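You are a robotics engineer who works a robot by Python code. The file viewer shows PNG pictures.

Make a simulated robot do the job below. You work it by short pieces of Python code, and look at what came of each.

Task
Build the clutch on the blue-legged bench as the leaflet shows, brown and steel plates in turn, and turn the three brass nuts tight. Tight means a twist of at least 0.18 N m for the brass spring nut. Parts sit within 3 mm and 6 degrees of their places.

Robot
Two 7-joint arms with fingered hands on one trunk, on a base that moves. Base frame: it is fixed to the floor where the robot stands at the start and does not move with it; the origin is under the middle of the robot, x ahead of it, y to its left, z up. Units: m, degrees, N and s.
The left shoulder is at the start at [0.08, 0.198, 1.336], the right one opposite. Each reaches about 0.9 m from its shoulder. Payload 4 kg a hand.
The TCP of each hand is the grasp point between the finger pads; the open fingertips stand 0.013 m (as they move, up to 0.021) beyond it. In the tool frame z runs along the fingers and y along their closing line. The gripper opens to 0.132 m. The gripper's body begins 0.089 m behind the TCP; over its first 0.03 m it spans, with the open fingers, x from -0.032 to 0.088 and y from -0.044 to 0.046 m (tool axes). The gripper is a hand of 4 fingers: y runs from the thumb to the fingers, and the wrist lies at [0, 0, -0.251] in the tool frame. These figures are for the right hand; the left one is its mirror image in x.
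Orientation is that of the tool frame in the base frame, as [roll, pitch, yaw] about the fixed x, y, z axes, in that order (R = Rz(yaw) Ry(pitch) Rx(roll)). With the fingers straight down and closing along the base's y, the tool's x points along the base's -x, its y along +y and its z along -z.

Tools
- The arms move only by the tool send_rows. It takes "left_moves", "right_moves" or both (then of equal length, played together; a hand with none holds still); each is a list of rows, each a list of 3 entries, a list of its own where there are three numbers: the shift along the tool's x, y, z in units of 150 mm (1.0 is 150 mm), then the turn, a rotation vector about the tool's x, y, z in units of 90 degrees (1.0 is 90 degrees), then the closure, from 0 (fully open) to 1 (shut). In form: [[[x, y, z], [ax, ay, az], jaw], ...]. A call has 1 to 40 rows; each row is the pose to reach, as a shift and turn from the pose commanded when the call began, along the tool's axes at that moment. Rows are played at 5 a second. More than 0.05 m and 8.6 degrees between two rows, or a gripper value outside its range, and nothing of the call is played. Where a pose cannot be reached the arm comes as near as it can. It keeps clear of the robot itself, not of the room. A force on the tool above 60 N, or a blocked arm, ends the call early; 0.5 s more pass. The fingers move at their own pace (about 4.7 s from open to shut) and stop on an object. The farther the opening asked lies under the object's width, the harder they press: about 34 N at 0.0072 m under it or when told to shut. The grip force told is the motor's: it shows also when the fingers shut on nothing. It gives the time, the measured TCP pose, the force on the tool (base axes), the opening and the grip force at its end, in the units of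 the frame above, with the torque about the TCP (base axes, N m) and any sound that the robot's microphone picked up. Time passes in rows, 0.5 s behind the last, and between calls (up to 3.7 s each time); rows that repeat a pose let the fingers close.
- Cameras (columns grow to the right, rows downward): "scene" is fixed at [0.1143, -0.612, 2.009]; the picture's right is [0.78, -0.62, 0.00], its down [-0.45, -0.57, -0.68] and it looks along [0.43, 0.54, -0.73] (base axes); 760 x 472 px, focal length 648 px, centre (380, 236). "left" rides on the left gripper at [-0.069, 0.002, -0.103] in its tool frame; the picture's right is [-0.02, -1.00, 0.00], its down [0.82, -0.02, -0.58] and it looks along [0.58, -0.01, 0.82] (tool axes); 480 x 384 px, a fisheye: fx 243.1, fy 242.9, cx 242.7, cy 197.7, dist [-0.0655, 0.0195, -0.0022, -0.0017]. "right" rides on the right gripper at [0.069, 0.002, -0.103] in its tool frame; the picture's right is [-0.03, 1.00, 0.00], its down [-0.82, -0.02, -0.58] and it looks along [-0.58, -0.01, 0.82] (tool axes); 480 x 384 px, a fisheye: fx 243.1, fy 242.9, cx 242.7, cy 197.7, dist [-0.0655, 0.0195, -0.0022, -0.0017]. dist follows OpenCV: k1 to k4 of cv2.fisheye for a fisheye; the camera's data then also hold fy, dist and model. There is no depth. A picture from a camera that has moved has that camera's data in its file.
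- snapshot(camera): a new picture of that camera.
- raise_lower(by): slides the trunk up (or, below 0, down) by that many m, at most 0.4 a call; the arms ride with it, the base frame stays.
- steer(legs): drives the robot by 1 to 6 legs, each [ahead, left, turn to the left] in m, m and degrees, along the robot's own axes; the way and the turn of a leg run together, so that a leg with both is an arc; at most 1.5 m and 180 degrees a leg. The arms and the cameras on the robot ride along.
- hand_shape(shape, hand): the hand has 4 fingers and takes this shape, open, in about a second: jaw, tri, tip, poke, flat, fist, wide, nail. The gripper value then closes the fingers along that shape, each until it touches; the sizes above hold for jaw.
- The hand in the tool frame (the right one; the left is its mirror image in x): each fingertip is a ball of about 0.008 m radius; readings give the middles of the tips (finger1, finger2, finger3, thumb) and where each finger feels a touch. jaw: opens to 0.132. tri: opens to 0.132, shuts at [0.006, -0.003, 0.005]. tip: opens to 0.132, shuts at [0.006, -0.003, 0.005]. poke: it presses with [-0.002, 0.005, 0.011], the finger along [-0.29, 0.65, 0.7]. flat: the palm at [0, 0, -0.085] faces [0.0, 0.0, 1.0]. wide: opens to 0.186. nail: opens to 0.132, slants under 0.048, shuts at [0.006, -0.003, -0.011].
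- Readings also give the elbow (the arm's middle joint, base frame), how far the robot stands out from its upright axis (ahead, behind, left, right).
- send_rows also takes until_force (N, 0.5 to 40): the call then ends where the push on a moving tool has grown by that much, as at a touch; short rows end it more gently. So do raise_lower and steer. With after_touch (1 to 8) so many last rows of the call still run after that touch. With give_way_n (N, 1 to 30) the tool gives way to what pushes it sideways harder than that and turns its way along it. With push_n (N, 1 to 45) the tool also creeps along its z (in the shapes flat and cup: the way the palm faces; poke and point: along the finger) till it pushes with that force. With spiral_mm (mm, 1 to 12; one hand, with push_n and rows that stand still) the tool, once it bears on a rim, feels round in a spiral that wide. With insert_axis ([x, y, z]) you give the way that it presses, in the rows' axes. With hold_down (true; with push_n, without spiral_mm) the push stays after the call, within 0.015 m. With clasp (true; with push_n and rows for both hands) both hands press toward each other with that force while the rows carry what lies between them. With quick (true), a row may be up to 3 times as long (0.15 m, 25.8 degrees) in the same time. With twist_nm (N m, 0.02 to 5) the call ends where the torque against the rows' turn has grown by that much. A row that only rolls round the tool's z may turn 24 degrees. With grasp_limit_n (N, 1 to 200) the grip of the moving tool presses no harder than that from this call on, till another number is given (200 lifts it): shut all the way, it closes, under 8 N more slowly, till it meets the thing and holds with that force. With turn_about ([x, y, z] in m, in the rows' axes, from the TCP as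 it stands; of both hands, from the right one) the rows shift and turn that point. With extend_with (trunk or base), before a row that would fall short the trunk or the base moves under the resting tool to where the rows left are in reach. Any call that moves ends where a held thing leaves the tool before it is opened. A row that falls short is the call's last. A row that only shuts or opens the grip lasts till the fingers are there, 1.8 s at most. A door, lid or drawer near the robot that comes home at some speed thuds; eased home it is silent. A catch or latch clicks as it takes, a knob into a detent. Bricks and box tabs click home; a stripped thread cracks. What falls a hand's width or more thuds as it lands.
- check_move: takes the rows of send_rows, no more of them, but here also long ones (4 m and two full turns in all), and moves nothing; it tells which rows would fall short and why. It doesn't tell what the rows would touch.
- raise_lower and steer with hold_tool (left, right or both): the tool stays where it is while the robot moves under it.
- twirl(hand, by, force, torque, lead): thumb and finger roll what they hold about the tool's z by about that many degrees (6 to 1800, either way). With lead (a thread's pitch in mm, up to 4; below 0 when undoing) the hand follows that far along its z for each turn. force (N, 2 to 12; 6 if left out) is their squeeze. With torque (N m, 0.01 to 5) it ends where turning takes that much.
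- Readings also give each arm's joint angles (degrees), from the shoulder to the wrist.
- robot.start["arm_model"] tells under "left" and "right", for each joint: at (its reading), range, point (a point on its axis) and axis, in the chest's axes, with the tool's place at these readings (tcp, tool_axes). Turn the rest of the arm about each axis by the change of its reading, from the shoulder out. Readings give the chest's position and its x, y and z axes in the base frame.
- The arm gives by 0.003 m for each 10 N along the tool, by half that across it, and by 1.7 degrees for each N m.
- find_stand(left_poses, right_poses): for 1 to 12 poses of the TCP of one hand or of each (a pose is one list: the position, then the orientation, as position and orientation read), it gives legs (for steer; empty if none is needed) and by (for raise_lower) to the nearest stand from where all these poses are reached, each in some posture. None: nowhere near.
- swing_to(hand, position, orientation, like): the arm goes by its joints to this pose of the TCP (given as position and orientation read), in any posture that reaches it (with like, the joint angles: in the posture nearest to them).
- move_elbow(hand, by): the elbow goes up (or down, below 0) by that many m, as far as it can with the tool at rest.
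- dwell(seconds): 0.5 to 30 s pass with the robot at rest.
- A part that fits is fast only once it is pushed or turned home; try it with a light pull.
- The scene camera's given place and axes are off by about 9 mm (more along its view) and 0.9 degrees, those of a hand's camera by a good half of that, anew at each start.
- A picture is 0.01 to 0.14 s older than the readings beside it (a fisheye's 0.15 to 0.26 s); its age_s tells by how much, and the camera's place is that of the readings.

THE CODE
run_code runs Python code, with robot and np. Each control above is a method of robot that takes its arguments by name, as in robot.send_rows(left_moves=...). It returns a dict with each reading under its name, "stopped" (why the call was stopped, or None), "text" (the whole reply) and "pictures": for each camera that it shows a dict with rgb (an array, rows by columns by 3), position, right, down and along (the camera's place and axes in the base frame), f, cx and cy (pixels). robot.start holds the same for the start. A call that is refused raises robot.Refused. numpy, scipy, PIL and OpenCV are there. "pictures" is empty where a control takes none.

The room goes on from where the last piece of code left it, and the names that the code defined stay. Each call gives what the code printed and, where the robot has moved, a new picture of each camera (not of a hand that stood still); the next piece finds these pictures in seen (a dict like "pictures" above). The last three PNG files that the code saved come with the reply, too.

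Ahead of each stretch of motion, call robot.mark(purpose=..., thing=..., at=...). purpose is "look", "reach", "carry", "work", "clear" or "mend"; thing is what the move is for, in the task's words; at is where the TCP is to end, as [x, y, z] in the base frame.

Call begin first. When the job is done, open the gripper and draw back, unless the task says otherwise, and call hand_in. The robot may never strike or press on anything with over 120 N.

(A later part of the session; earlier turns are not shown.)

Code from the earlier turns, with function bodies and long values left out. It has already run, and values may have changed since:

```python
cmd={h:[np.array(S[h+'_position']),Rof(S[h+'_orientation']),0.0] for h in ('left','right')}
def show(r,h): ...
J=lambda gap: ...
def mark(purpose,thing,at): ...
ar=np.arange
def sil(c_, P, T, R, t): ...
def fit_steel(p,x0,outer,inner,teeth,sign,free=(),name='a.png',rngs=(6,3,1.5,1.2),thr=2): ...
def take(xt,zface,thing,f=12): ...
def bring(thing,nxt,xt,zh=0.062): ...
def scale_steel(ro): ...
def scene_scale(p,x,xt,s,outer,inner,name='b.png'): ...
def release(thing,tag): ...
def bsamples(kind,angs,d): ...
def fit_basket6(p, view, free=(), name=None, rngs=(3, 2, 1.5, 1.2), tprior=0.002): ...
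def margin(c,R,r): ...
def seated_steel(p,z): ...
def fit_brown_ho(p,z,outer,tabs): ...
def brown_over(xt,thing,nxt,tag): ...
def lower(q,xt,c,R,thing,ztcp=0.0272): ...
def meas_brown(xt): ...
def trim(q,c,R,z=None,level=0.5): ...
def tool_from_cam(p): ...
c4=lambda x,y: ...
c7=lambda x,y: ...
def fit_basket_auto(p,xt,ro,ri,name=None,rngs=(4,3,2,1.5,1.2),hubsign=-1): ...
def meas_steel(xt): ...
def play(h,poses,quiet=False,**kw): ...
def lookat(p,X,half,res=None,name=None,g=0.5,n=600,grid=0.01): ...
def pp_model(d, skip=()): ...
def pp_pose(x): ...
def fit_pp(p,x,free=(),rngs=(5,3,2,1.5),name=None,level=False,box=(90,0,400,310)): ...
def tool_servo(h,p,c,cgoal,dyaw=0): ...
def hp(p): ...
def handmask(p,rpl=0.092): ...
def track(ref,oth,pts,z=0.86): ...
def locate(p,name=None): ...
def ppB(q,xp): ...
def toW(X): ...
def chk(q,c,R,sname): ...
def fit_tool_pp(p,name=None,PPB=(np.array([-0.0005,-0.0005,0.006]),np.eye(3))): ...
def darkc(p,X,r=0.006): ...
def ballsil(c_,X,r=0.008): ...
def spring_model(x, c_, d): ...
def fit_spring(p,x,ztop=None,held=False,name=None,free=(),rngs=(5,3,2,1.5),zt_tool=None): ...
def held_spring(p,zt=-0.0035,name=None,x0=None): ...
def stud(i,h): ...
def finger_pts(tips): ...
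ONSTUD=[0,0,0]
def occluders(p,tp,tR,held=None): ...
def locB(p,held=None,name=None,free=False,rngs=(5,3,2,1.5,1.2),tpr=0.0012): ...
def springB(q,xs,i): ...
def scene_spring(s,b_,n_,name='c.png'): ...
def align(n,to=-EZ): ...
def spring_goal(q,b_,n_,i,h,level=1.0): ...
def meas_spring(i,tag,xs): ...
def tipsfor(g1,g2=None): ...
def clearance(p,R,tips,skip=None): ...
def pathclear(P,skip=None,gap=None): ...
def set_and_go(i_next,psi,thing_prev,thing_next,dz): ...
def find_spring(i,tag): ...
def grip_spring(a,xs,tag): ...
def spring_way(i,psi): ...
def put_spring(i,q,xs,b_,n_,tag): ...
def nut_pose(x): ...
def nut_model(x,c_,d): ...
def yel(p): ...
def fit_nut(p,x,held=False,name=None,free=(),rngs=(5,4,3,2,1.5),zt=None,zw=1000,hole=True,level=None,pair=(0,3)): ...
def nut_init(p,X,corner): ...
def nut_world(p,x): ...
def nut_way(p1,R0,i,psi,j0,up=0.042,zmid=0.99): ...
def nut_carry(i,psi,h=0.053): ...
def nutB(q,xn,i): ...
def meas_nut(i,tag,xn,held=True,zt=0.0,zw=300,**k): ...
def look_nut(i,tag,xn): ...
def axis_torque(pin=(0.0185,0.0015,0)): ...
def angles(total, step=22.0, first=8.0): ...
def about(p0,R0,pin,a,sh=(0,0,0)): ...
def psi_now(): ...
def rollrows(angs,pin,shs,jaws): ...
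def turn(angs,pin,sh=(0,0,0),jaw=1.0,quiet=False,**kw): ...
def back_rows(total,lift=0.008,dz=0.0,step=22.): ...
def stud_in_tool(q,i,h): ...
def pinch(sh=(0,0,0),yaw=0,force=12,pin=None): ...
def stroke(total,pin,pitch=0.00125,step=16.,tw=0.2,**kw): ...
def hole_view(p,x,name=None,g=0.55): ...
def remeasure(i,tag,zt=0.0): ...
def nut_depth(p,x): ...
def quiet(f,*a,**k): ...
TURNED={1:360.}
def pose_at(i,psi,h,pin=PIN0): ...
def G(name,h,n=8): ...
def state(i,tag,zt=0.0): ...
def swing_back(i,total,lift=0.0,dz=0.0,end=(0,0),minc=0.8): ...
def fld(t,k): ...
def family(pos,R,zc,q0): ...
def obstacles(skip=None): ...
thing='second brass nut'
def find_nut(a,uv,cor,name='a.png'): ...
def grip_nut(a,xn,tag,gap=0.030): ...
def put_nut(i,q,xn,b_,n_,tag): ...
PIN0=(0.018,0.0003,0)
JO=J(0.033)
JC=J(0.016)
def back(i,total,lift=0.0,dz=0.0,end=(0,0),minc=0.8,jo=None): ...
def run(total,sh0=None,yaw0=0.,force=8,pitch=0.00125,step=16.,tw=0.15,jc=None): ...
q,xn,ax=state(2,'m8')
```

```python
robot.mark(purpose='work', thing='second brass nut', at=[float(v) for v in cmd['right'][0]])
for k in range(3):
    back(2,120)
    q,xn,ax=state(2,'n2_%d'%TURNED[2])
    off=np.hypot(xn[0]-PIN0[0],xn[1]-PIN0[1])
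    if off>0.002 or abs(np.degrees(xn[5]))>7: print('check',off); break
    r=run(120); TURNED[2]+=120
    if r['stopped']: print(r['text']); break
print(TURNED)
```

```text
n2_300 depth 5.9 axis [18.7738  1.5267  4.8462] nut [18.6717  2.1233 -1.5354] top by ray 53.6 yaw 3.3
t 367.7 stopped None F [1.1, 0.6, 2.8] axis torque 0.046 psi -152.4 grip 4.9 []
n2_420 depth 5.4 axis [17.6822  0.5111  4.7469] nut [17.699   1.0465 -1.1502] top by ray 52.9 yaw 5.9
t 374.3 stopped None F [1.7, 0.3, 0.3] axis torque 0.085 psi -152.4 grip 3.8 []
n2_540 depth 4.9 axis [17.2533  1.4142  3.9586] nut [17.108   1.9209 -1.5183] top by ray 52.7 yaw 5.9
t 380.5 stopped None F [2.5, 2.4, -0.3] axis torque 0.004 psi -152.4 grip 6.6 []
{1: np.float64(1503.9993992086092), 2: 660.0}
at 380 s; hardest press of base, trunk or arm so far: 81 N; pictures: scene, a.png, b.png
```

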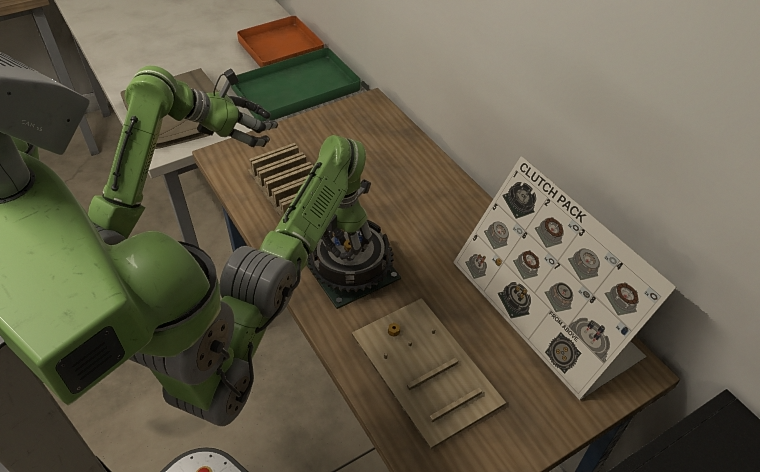

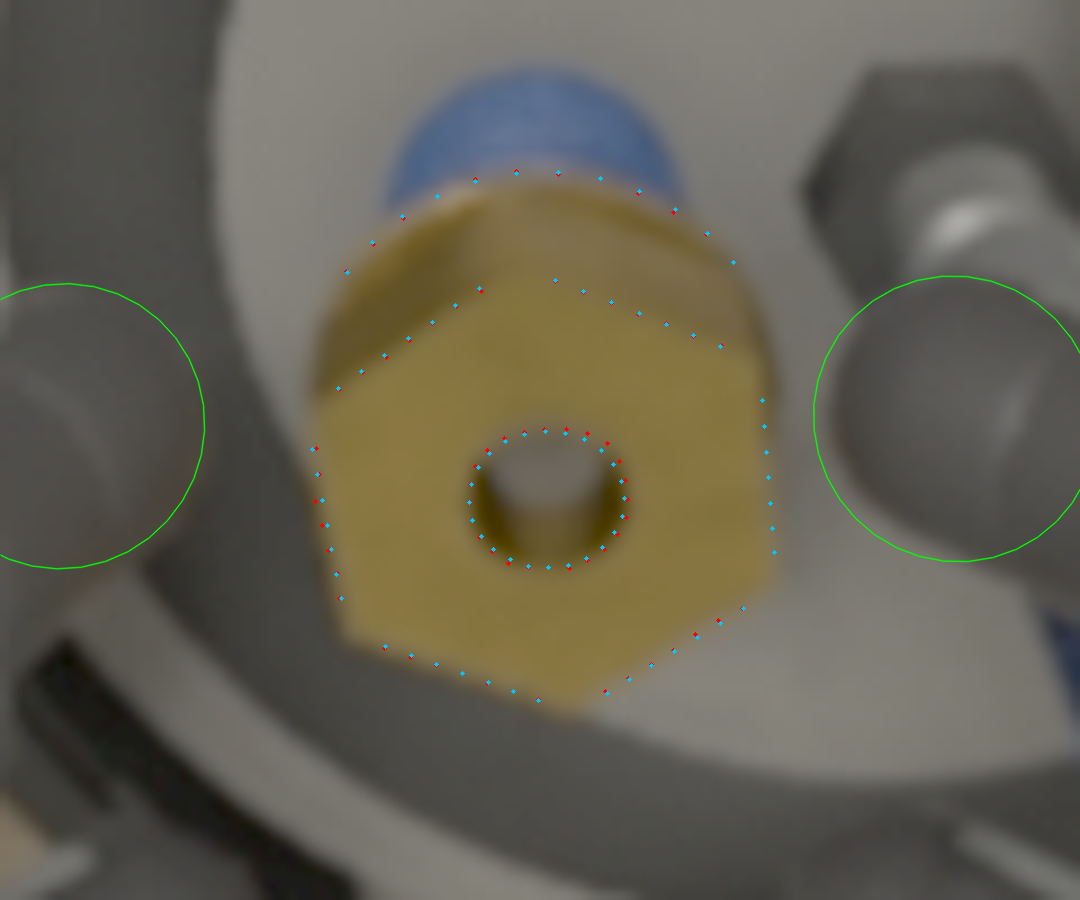

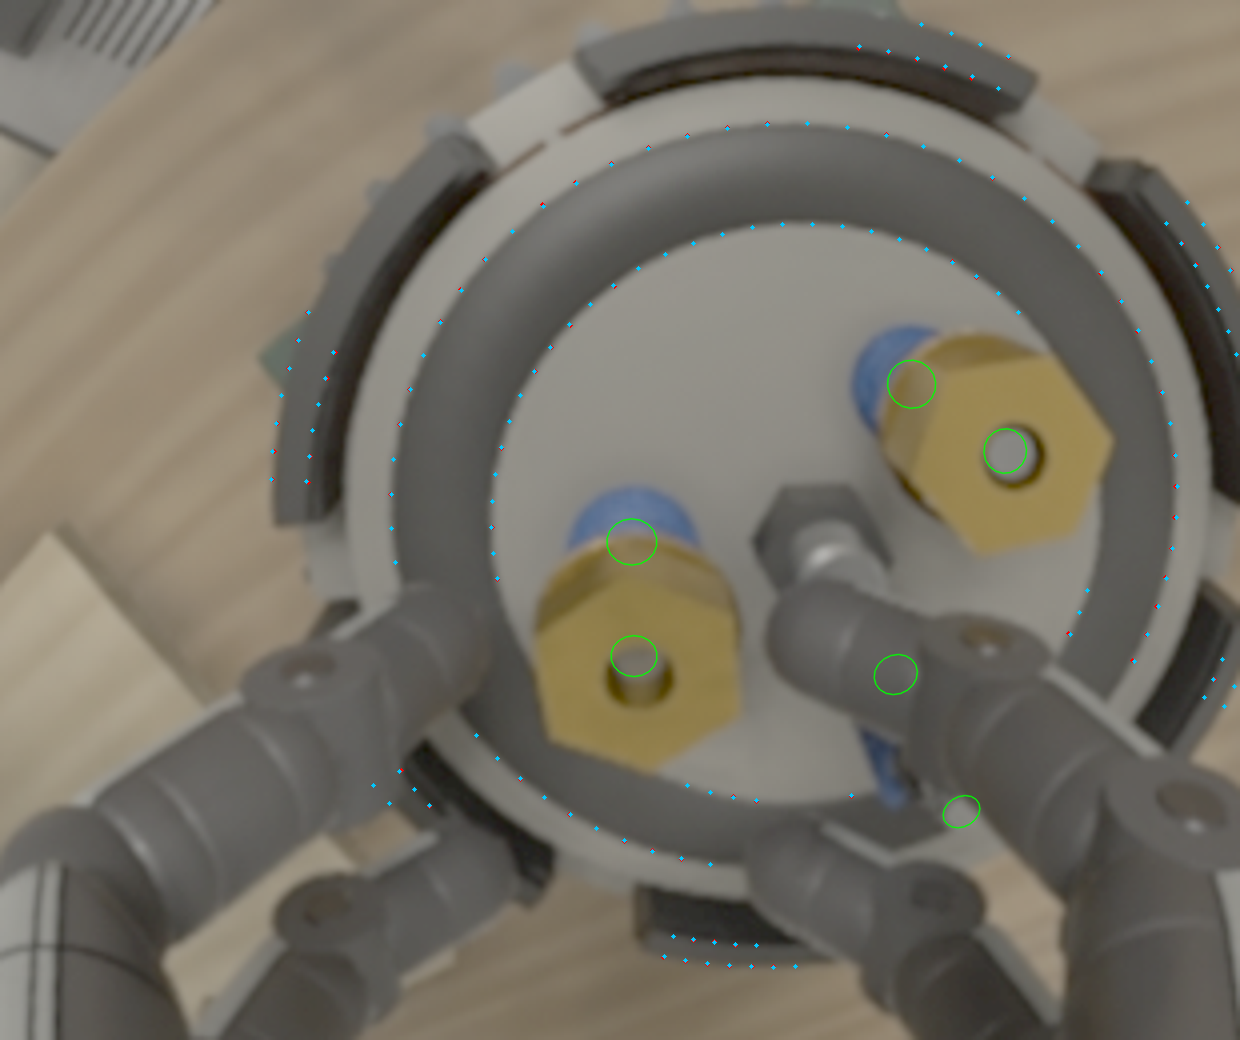

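```python
for k in range(5):
    back(2,120)
    q,xn,ax=state(2,'n2_%d'%TURNED[2])
    off=np.hypot(xn[0]-PIN0[0],xn[1]-PIN0[1])
    if off>0.0025 or abs(np.degrees(xn[5]))>9: print('check',off); break
    r=run(120); TURNED[2]+=120
    if r['stopped']: print(r['text']); break
print(TURNED,psi_now())
```

```text
n2_660 depth 4.4 axis [17.5102  0.8446  4.1802] nut [16.8481  1.617  -1.0931] top by ray 53.5 yaw 7.5
t 386.5 stopped None F [4.1, 2.4, 0.0] axis torque 0.034 psi -152.4 grip 7.9 []
n2_780 depth 4.4 axis [17.5465  0.1067  4.6038] nut [17.5356  0.6566 -0.1115] top by ray 51.7 yaw 5.4
t 393.8 stopped None F [0.9, 1.6, 0.6] axis torque 0.008 psi -152.4 grip 7.7 []
n2_900 depth 4.0 axis [17.5353  0.5993  3.0116] nut [17.4954  1.0872 -1.2922] top by ray 51.4 yaw 5.8
t 399.9 stopped None F [3.0, 1.2, 0.7] axis torque 0.028 psi -152.4 grip 8.0 []
n2_1020 depth 3.3 axis [17.4969  1.1794  2.8321] nut [17.3586  1.6713 -0.7564] top by ray 50.8 yaw 5.7
t 406.3 stopped None F [3.8, 1.7, 1.3] axis torque 0.024 psi -152.4 grip 8.3 []
n2_1140 depth 3.0 axis [16.9022  0.8246  2.6342] nut [16.3936  1.1978 -0.6159] top by ray 51.2 yaw 6.8
t 412.9 stopped None F [3.7, 1.1, 0.8] axis torque 0.024 psi -152.4 grip 7.9 []
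{1: np.float64(1503.9993992086092), 2: 1260.0} -152.3500000000003
at 413 s; hardest press of base, trunk or arm so far: 81 N; pictures: scene, a.png, b.png
```

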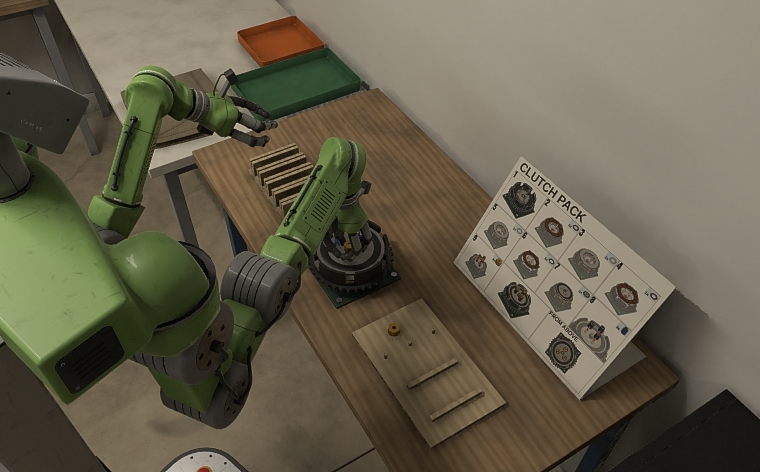

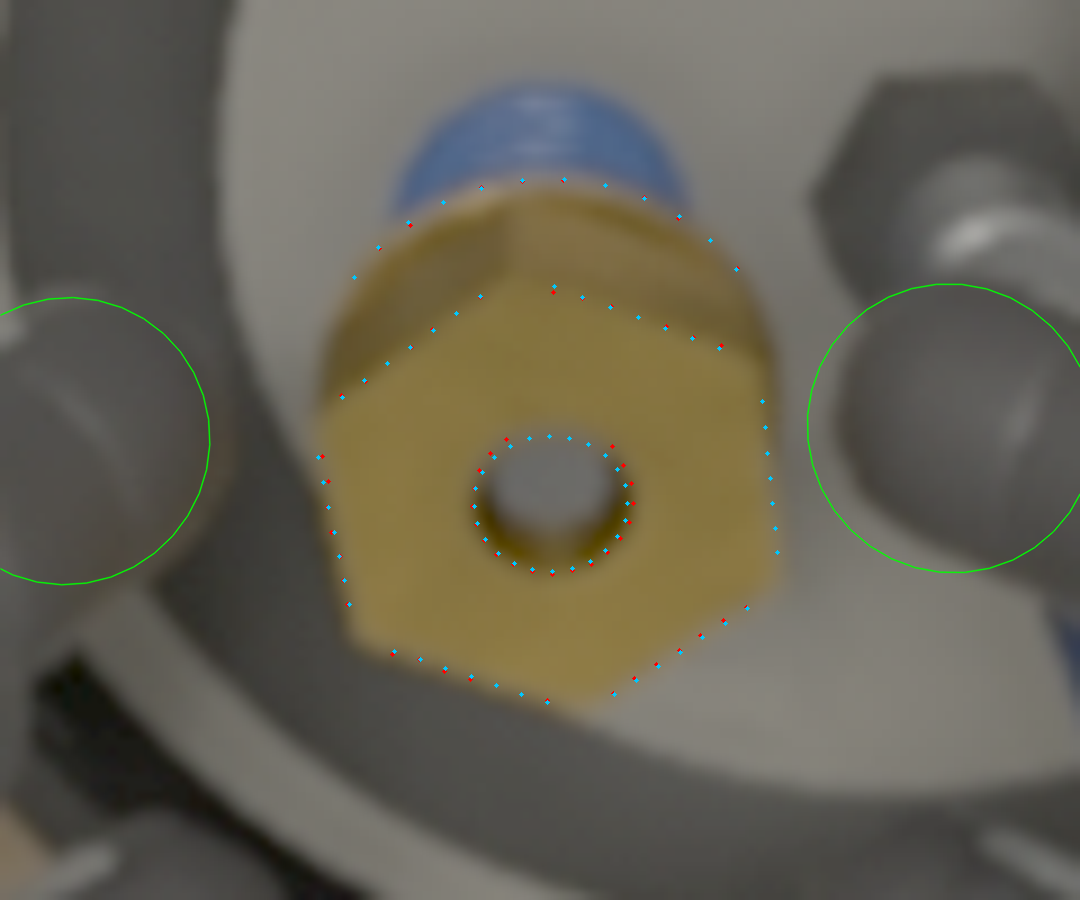

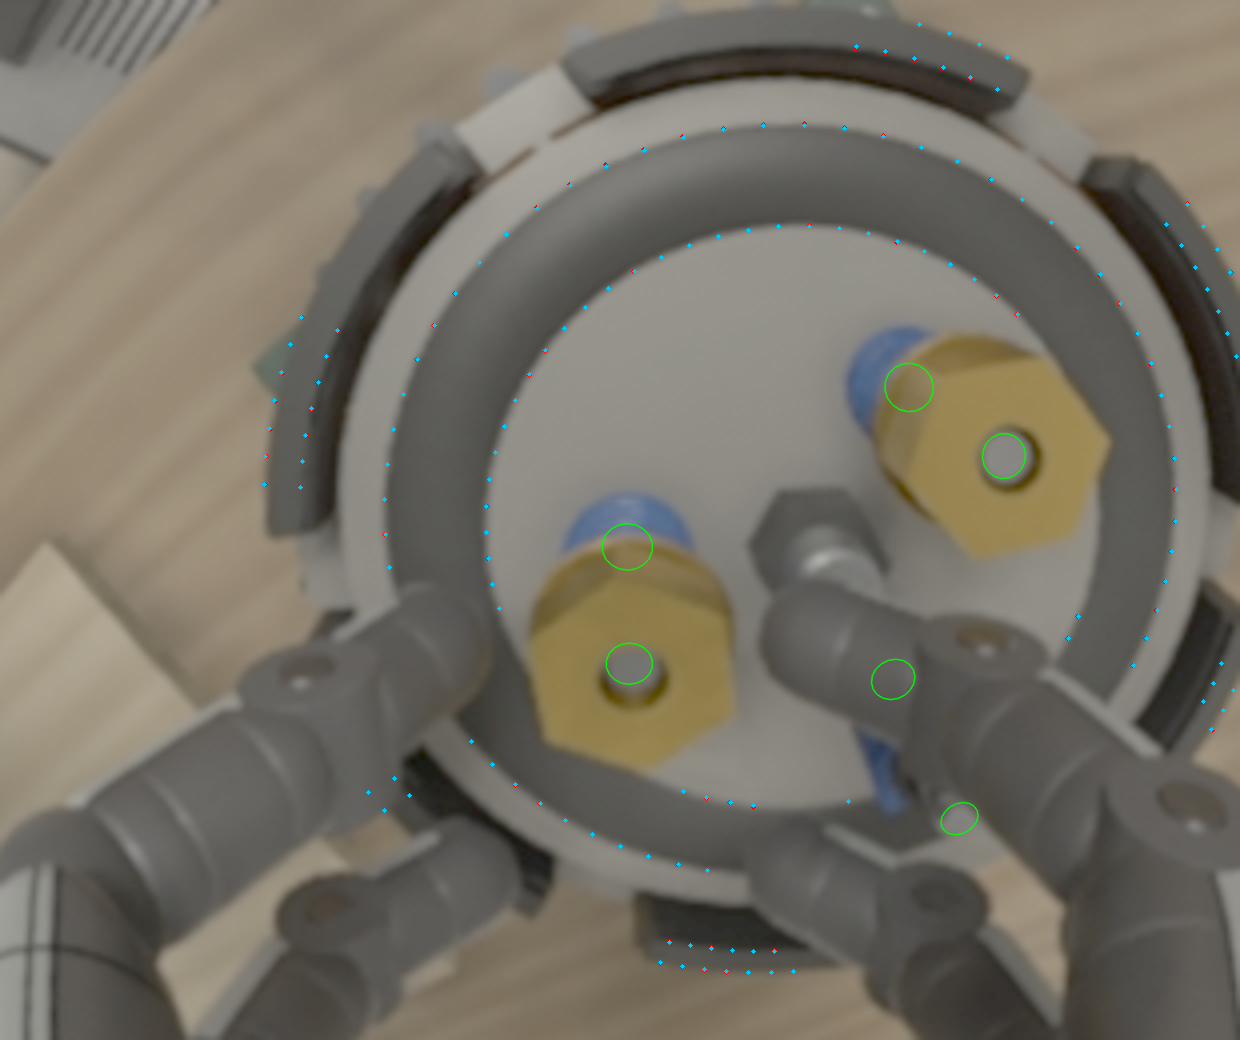

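```python
for k in range(4):
    back(2,123 if k==0 else 120,end=(-0.0005,0.0005) if k==0 else (0,0))
    q,xn,ax=state(2,'n2_%d'%TURNED[2])
    off=np.hypot(xn[0]-PIN0[0],xn[1]-PIN0[1])
    if off>0.0025 or abs(np.degrees(xn[5]))>9: print('check',off); break
    ps=psi_now(); r=run(120,step=8.4 if k else 16.,tw=0.13); TURNED[2]+=ps-psi_now()
    if r['stopped']: print(r['text']); break
    if axis_torque(PIN0)>0.09: break
print(TURNED,psi_now())
```

```text
n2_1260 depth 2.3 axis [17.664   2.4957  1.909 ] nut [17.3677  2.8939 -0.8561] top by ray 50.3 yaw 2.8
check 0.00266981245650984
{1: np.float64(1503.9993992086092), 2: 1260.0} -29.350491047453108
at 416 s; hardest press of base, trunk or arm so far: 81 N; pictures: scene, right, a.png, b.png
```

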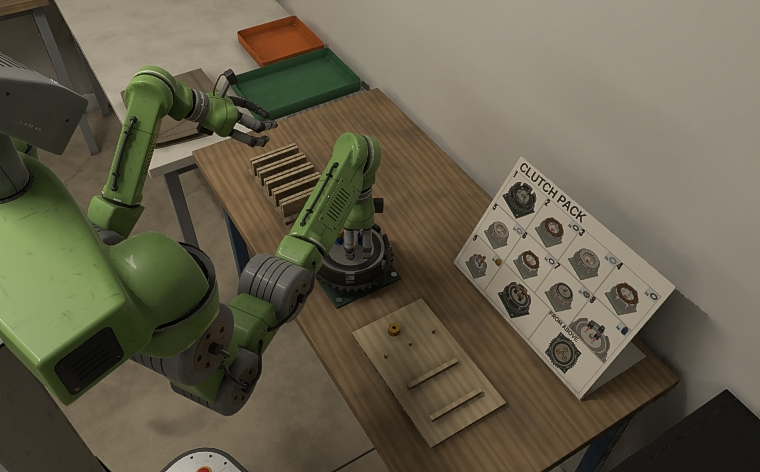

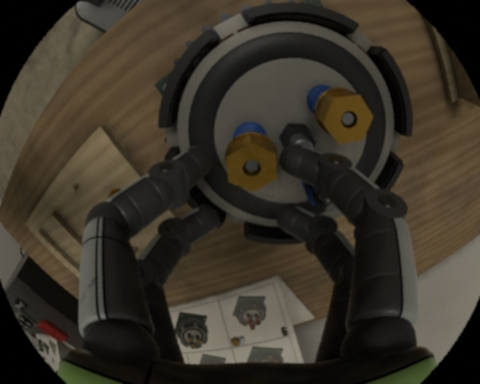

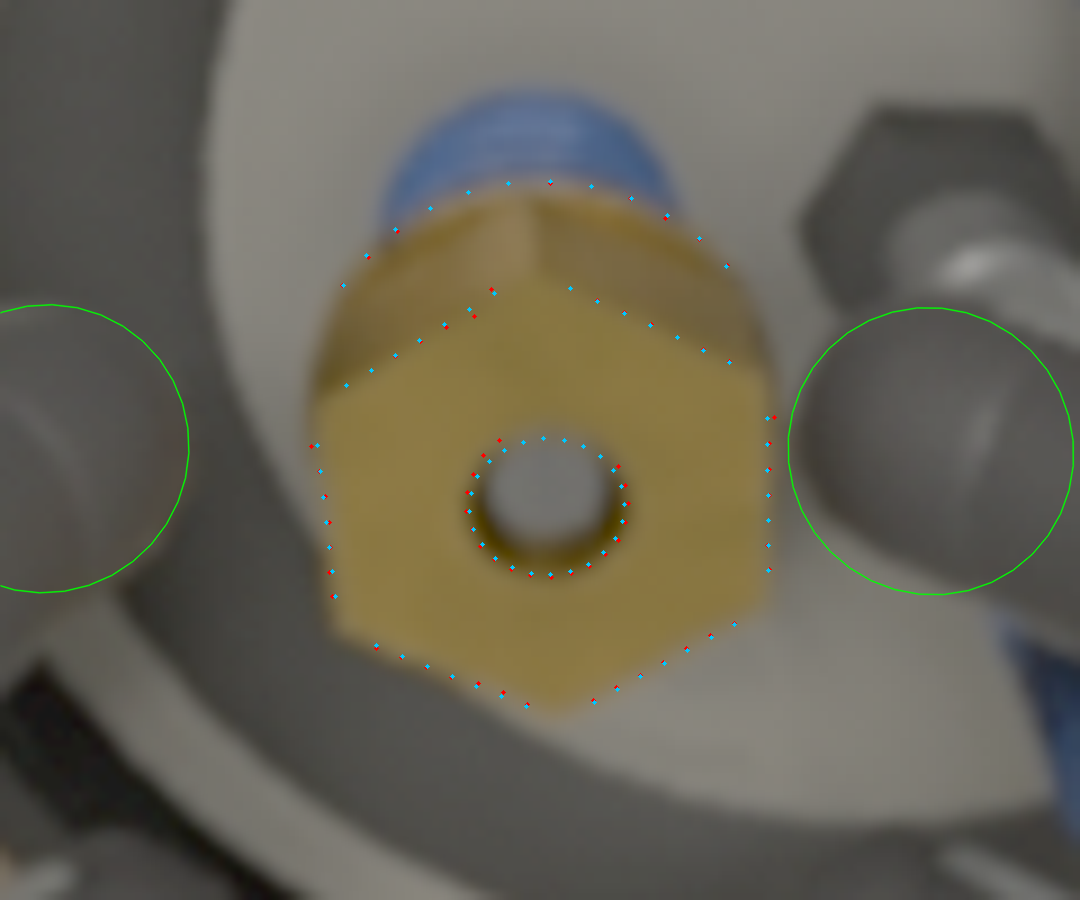

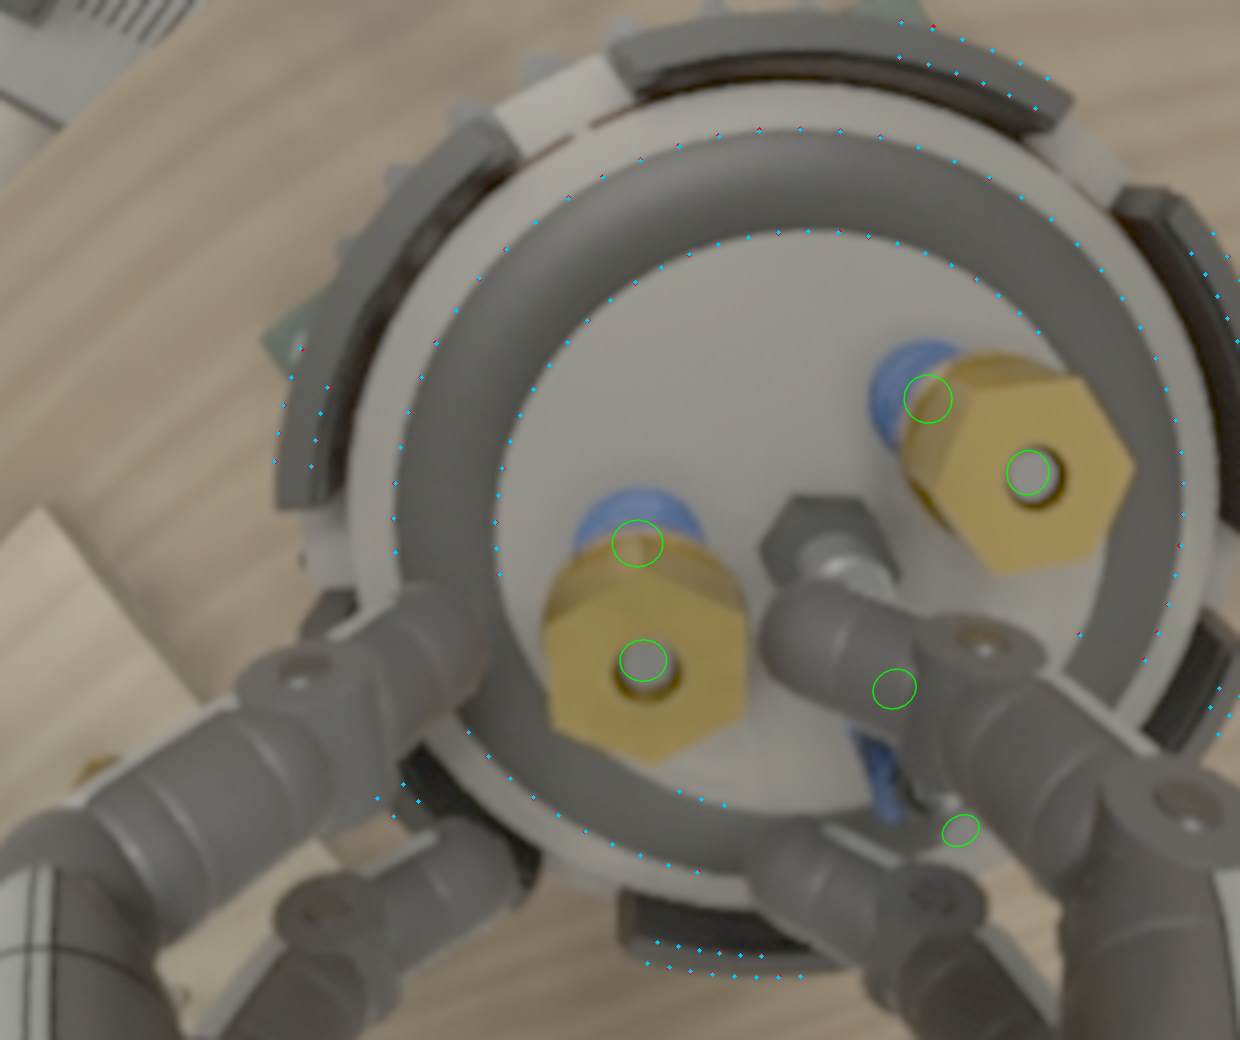

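```python
q,xn,ax=state(2,'n2_%db'%TURNED[2])
sh0=np.array([xn[0]-PIN0[0],xn[1]-PIN0[1]-0.0002,0]); print(sh0*1e3)
assert np.linalg.norm(sh0)<0.003
for k in range(4):
    if k:
        back(2,120)
        q,xn,ax=state(2,'n2_%d'%TURNED[2])
        off=np.hypot(xn[0]-PIN0[0],xn[1]-PIN0[1])
        if off>0.0025 or abs(np.degrees(xn[5]))>9: print('check',off); break
    ps=psi_now(); r=run(120,sh0=sh0 if k==0 else None,step=8.4 if k else 16.,tw=0.13); TURNED[2]+=ps-psi_now()
    if r['stopped']: print(r['text']); break
    if axis_torque(PIN0)>0.09: break
print(TURNED,psi_now())
```

```text
n2_1260b depth 2.4 axis [17.667   2.4962  1.9045] nut [17.3499  2.9152 -0.8262] top by ray 50.3 yaw 2.7
[-0.6501  2.4152  0.    ]
t 419.8 stopped None F [1.0, -1.9, -0.5] axis torque -0.012 psi -149.4 grip 8.4 []
n2_1379 depth 1.6 axis [17.601   0.0062  2.0145] nut [17.3382  0.5805 -0.3922] top by ray 49.9 yaw 4.2
t 427.4 stopped None F [-1.9, -1.2, 1.2] axis torque 0.017 psi -149.4 grip 8.7 []
n2_1499 depth 1.4 axis [18.0398  0.6772  0.7284] nut [17.7668  1.0335 -0.9814] top by ray 49.2 yaw 6.6
t 433.1 stopped stopped in row 7 (right hand): the torque grew by the amount asked; the commanded pose is now the measured one F [-0.5, -0.6, 0.4] axis torque 0.058 psi -66.5 grip 8.4 []
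time_s: 433.1
left_position: [0.6102, 0.3808, 1.1784]
left_orientation: [178.9, 52.4, 171.7]
left_ft_force: [-0.1, -0.1, 0.9]
left_ft_torque: [-0.01, 0.02, 0.0]
left_finger_gap: 0.021
left_gripper_force: 0.0
left_shape: jaw
left_fingertips: [[-0.0178, 0.0181, 0.0048], [0.0177, 0.0168, 0.0053], [0.0181, -0.018, 0.0047], [-0.018, -0.0169, 0.0046]]
left_joint angles: [7.0, -31.3, 91.2, 81.0, 56.5, -111.3, 109.3]
left_elbow: [0.1995, 0.3318, 1.1149]
right_position: [0.6678, 0.1403, 0.9681]
right_orientation: [-179.6, -0.1, 106.2]
right_ft_force: [-0.5, -0.6, 0.4]
right_ft_torque: [0.03, 0.01, 0.07]
right_finger_gap: 0.0181
right_gripper_force: 8.4
right_shape: tip
right_fingertips: [[0.0185, 0.0163, 0.0051], [-0.018, 0.0072, 0.0021], [-0.0181, -0.0071, 0.0019], [0.0178, -0.0176, 0.0046]]
right_touch: [[0.0171, 0.012, 0.0048], -, -, [0.0206, -0.0115, 0.005]]
right_joint angles: [-13.7, 10.7, 80.6, 11.6, 46.8, -129.4, 56.0]
right_elbow: [0.3896, 0.0039, 1.1894]
right joints allow a turn about the tool's z of: [120.0, -250.0]
trunk travel left (down, up): [-0.724, 0.116]
robot x, y, heading: [0.0916, 0.0948, 11.8]
stands out: [0.632, 0.275, 0.297, 0.279]
chest position: [0.0954, 0.1004, 1.3149]
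chest axes: [[0.9785, 0.2064, -0.0023], [-0.2064, 0.9785, -0.0005], [0.0022, 0.001, 1.0]]
hardest press of base, trunk or arm so far: 81 N
stops so far: 2
stopped in row 7 (right hand): the torque grew by the amount asked; the commanded pose is now the measured one
{1: np.float64(1503.9993992086092), 2: np.float64(1537.198530682085)} -66.55
at 433 s; hardest press of base, trunk or arm so far: 81 N; pictures: scene, right, a.png, b.png
```

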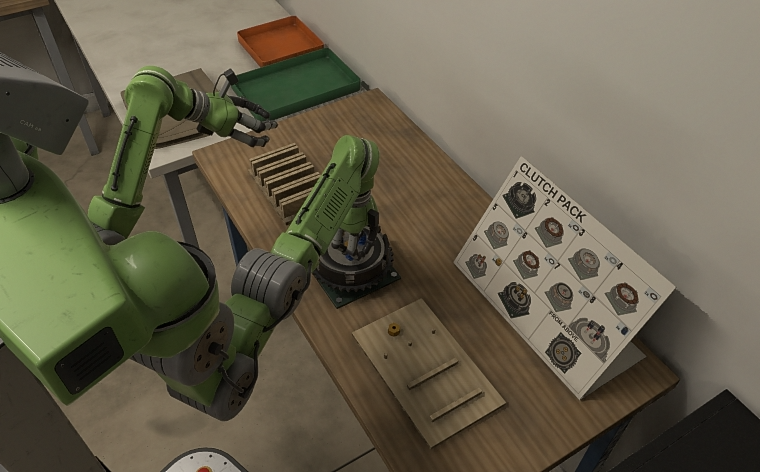

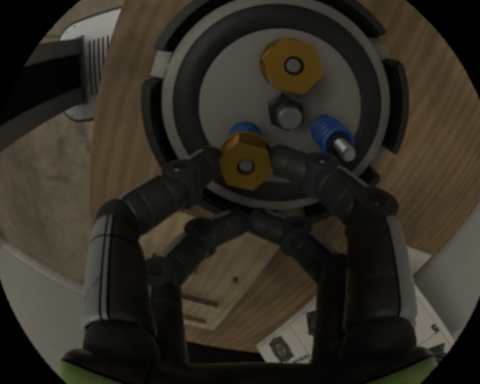

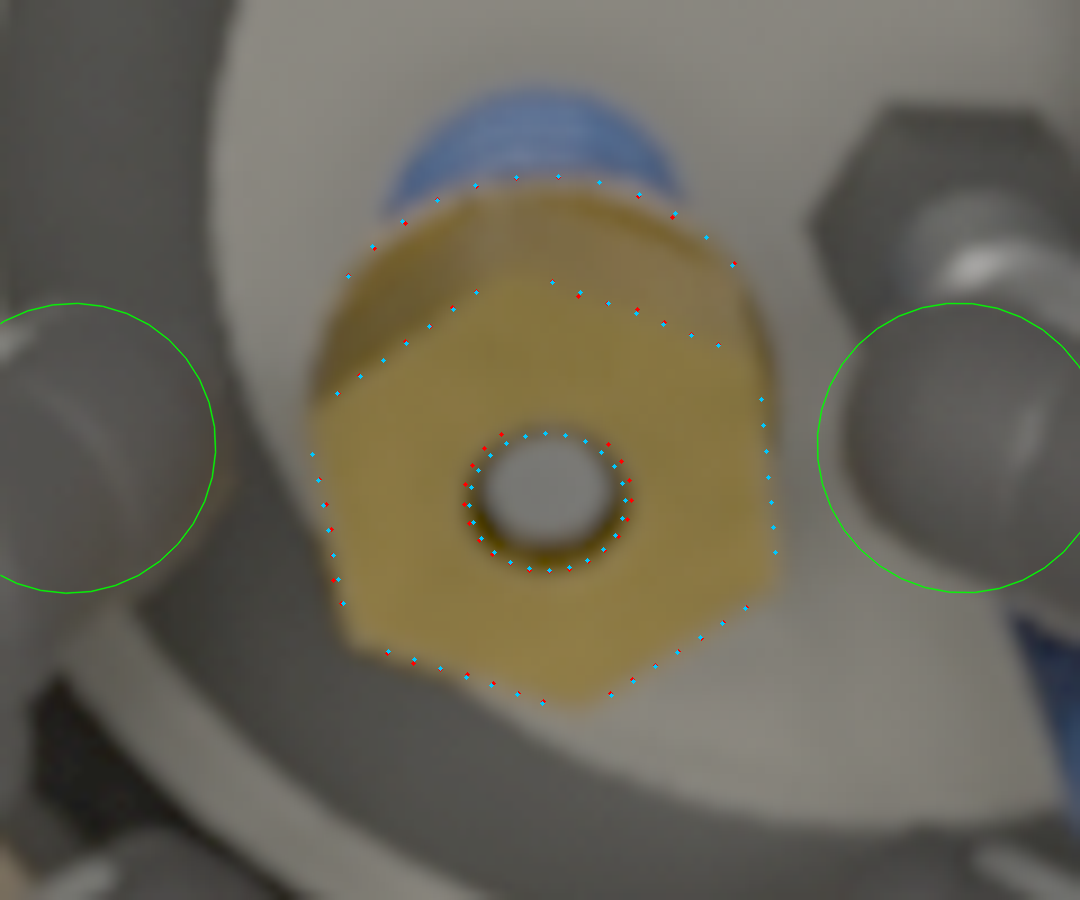

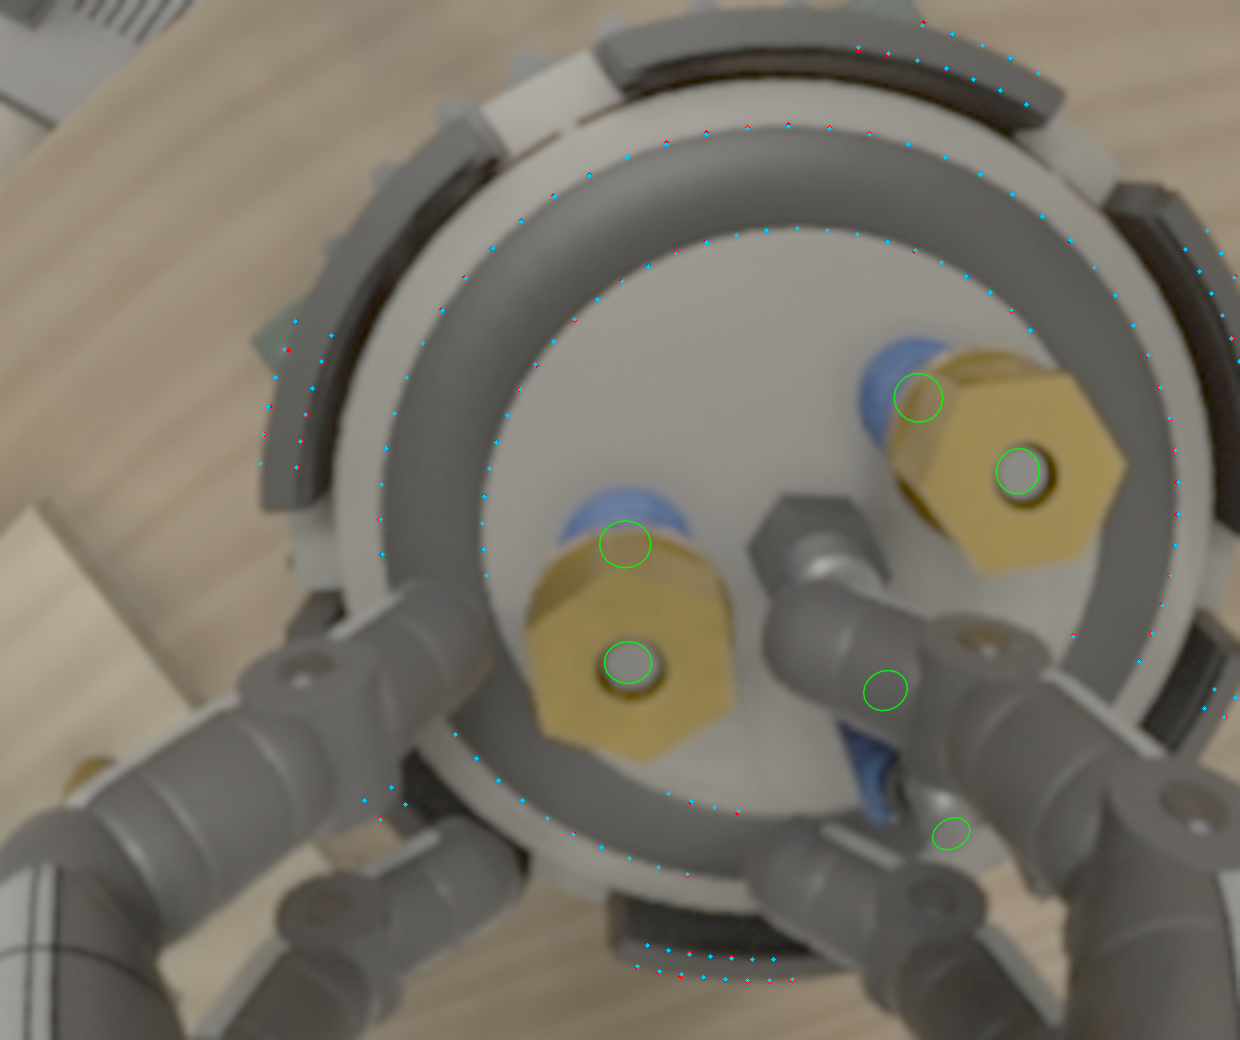

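```python
q,xn,ax=state(2,'n2_seat')
p0,R0,j=cmd['right']
print(pathclear([(*about(p0,R0,PIN0,a),1.0) for a in np.arange(0,85,4.)],['stud2','sp2','nut2'],gap=0.021))
```

```text
n2_seat depth 1.2 axis [17.856  -0.5275  1.4453] nut [18.0927  0.1661 -1.2422] top by ray 49.2 yaw 13.2
Traceback (most recent call last):
  File "code150", line 3, in <module>
    print(pathclear([(*about(p0,R0,PIN0,a),1.0) for a in np.arange(0,85,4.)],['stud2','sp2','nut2'],gap=0.021))
          ~~~~~~~~~^^^^^^^^^^^^^^^^^^^^^^^^^^^^^^^^^^^^^^^^^^^^^^^^^^^^^^^^^^^^^^^^^^^^^^^^^^^^^^^^^^^^^^^^^^^
  File "code101", line 21, in pathclear
    def pathclear(P,skip=None,gap=None): return min(clearance(p,R,tipsfor((1-j)*0.132) if gap is None else tipsfor(*gap),skip) for p,R,j in P)
                                                ~~~^^^^^^^^^^^^^^^^^^^^^^^^^^^^^^^^^^^^^^^^^^^^^^^^^^^^^^^^^^^^^^^^^^^^^^^^^^^^^^^^^^^^^^^^^^^
  File "code101", line 21, in <genexpr>
    def pathclear(P,skip=None,gap=None): return min(clearance(p,R,tipsfor((1-j)*0.132) if gap is None else tipsfor(*gap),skip) for p,R,j in P)
                                                                                                           ~~~~~~~^^^^^^
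TypeError: tipsfor() argument after * must be an iterable, not float
at 433 s; hardest press of base, trunk or arm so far: 81 N; pictures: a.png, b.png
```

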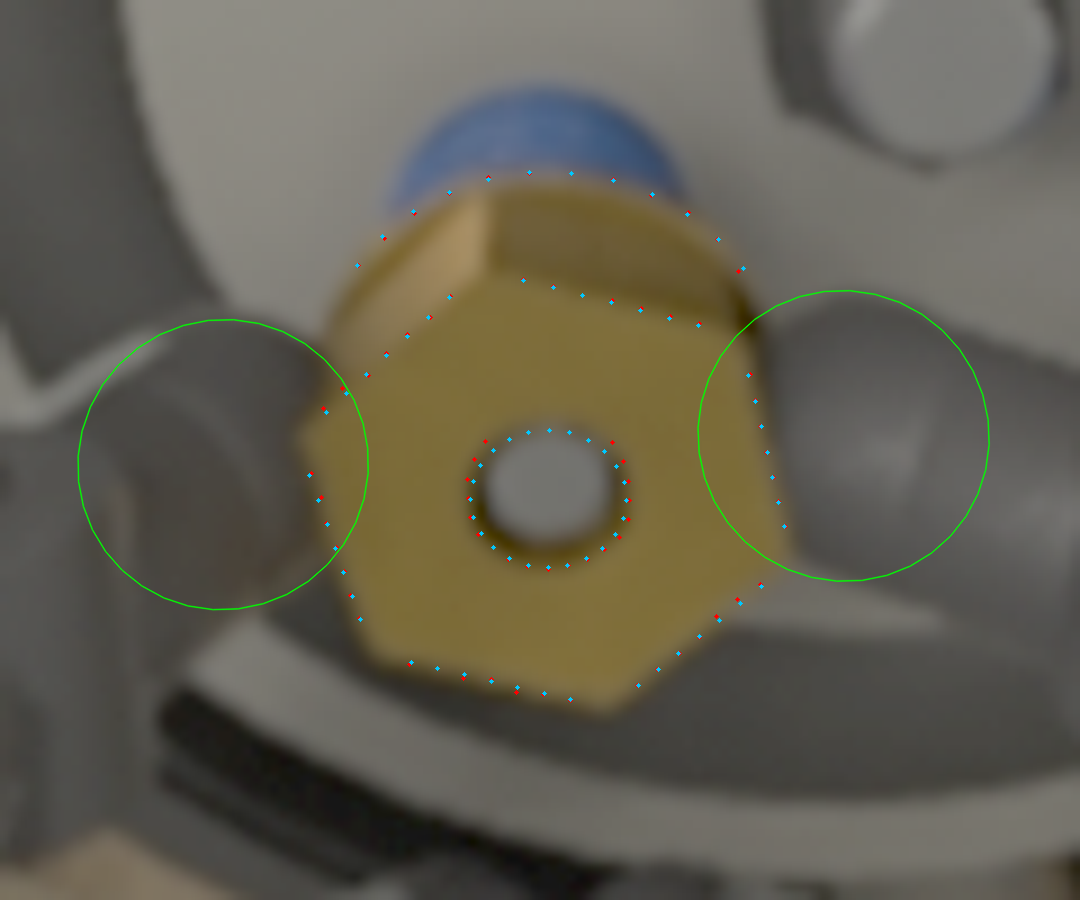

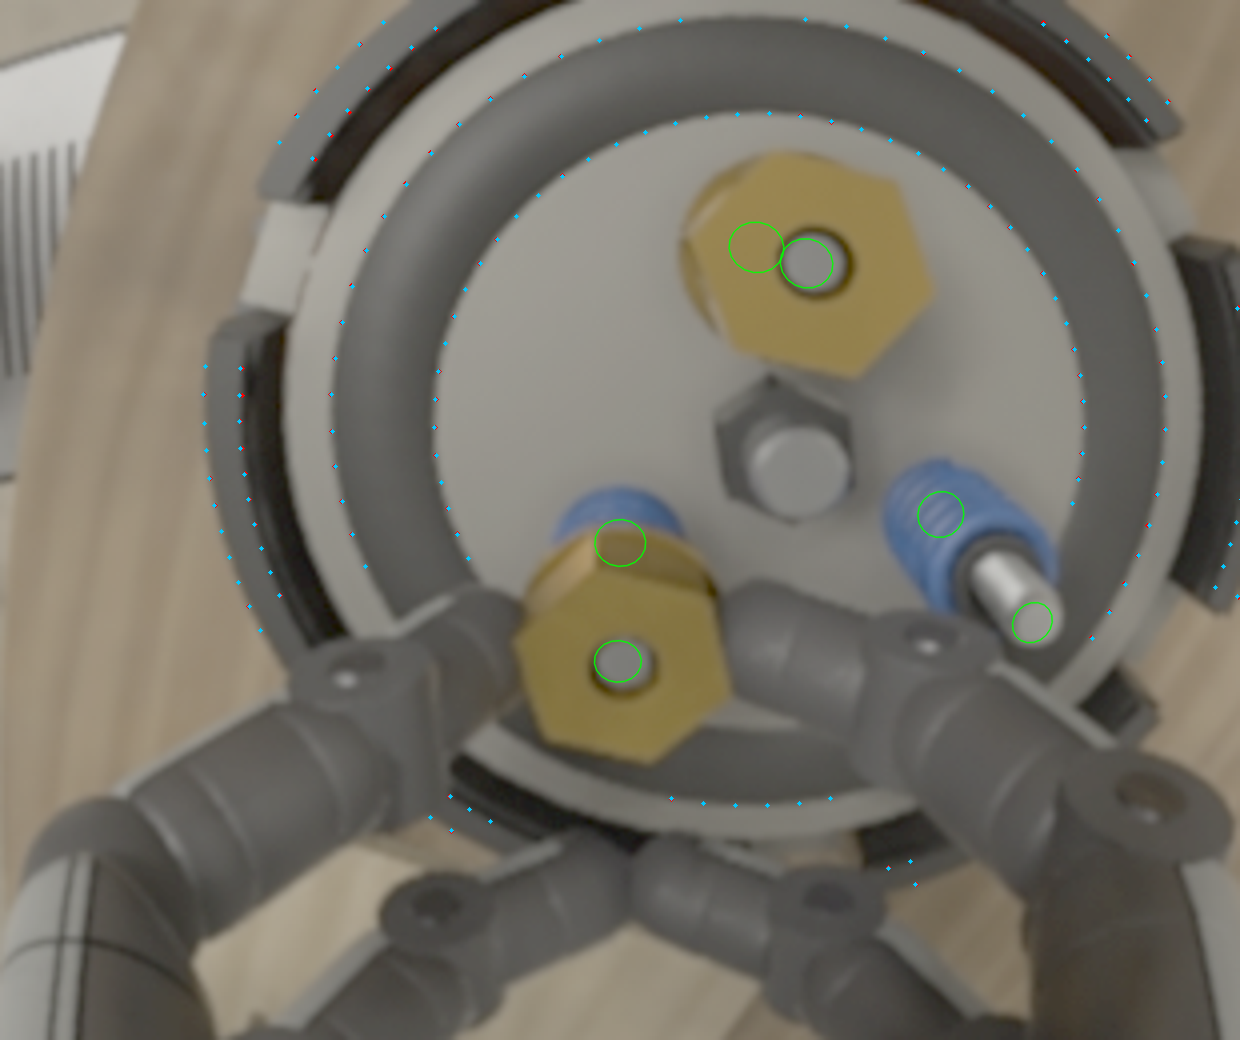

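```python
p0,R0,j=cmd['right']
print(pathclear([(*about(p0,R0,PIN0,a),1.0) for a in np.arange(-14,75,4.)],['stud2','sp2','nut2'],gap=(0.021,0.0)))
print(pathclear([(*about(p0,R0,PIN0,a),J(0.029)) for a in np.arange(-14,1,2.)],['stud2','sp2','nut2']))
r=turn(np.array([0,-7,-14,-14.]),PIN0,jaw=np.array([J(0.029)]*3+[1.0]),quiet=True,grasp_limit_n=22)
q,xn,ax=state(2,'n2_sq'); print(r.get('right_touch'))
assert abs(np.degrees(xn[5]))<7
ps=psi_now()
r=turn(np.arange(2.,61,2),PIN0,quiet=True,twist_nm=0.27); print(ps-psi_now(), r['right_ft_torque'])
q,xn,ax=state(2,'n2_t1'); print(r.get('right_touch'))
```

```text
(np.float64(6.3), 'stud0')
(np.float64(3.7), 'stud0')
t 437.0 stopped None F [-0.2, 0.7, 0.9] axis torque -0.027 psi -52.6 grip 22.4 []
n2_sq depth 1.3 axis [17.7342 -0.0776 -0.1127] nut [17.8061  0.3855 -2.3828] top by ray 49.1 yaw 0.2
[[0.0179, 0.0124, 0.0034], None, None, [0.0181, -0.012, 0.004]]
t 443.0 stopped stopped in row 15 (right hand): the torque grew by the amount asked; the commanded pose is now the measured one F [0.3, -1.0, 0.3] axis torque 0.245 psi -79.7 grip 22.4 []
27.099733590028137 [-0.04, -0.01, 0.24]
n2_t1 depth 1.3 axis [17.6166  0.2126  0.3591] nut [17.6603  0.818  -1.8663] top by ray 49.1 yaw 7.5
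[[0.018, 0.0119, 0.005], None, None, [0.019, -0.0106, 0.0046]]
at 443 s; hardest press of base, trunk or arm so far: 81 N; pictures: scene, right, a.png, b.png
```

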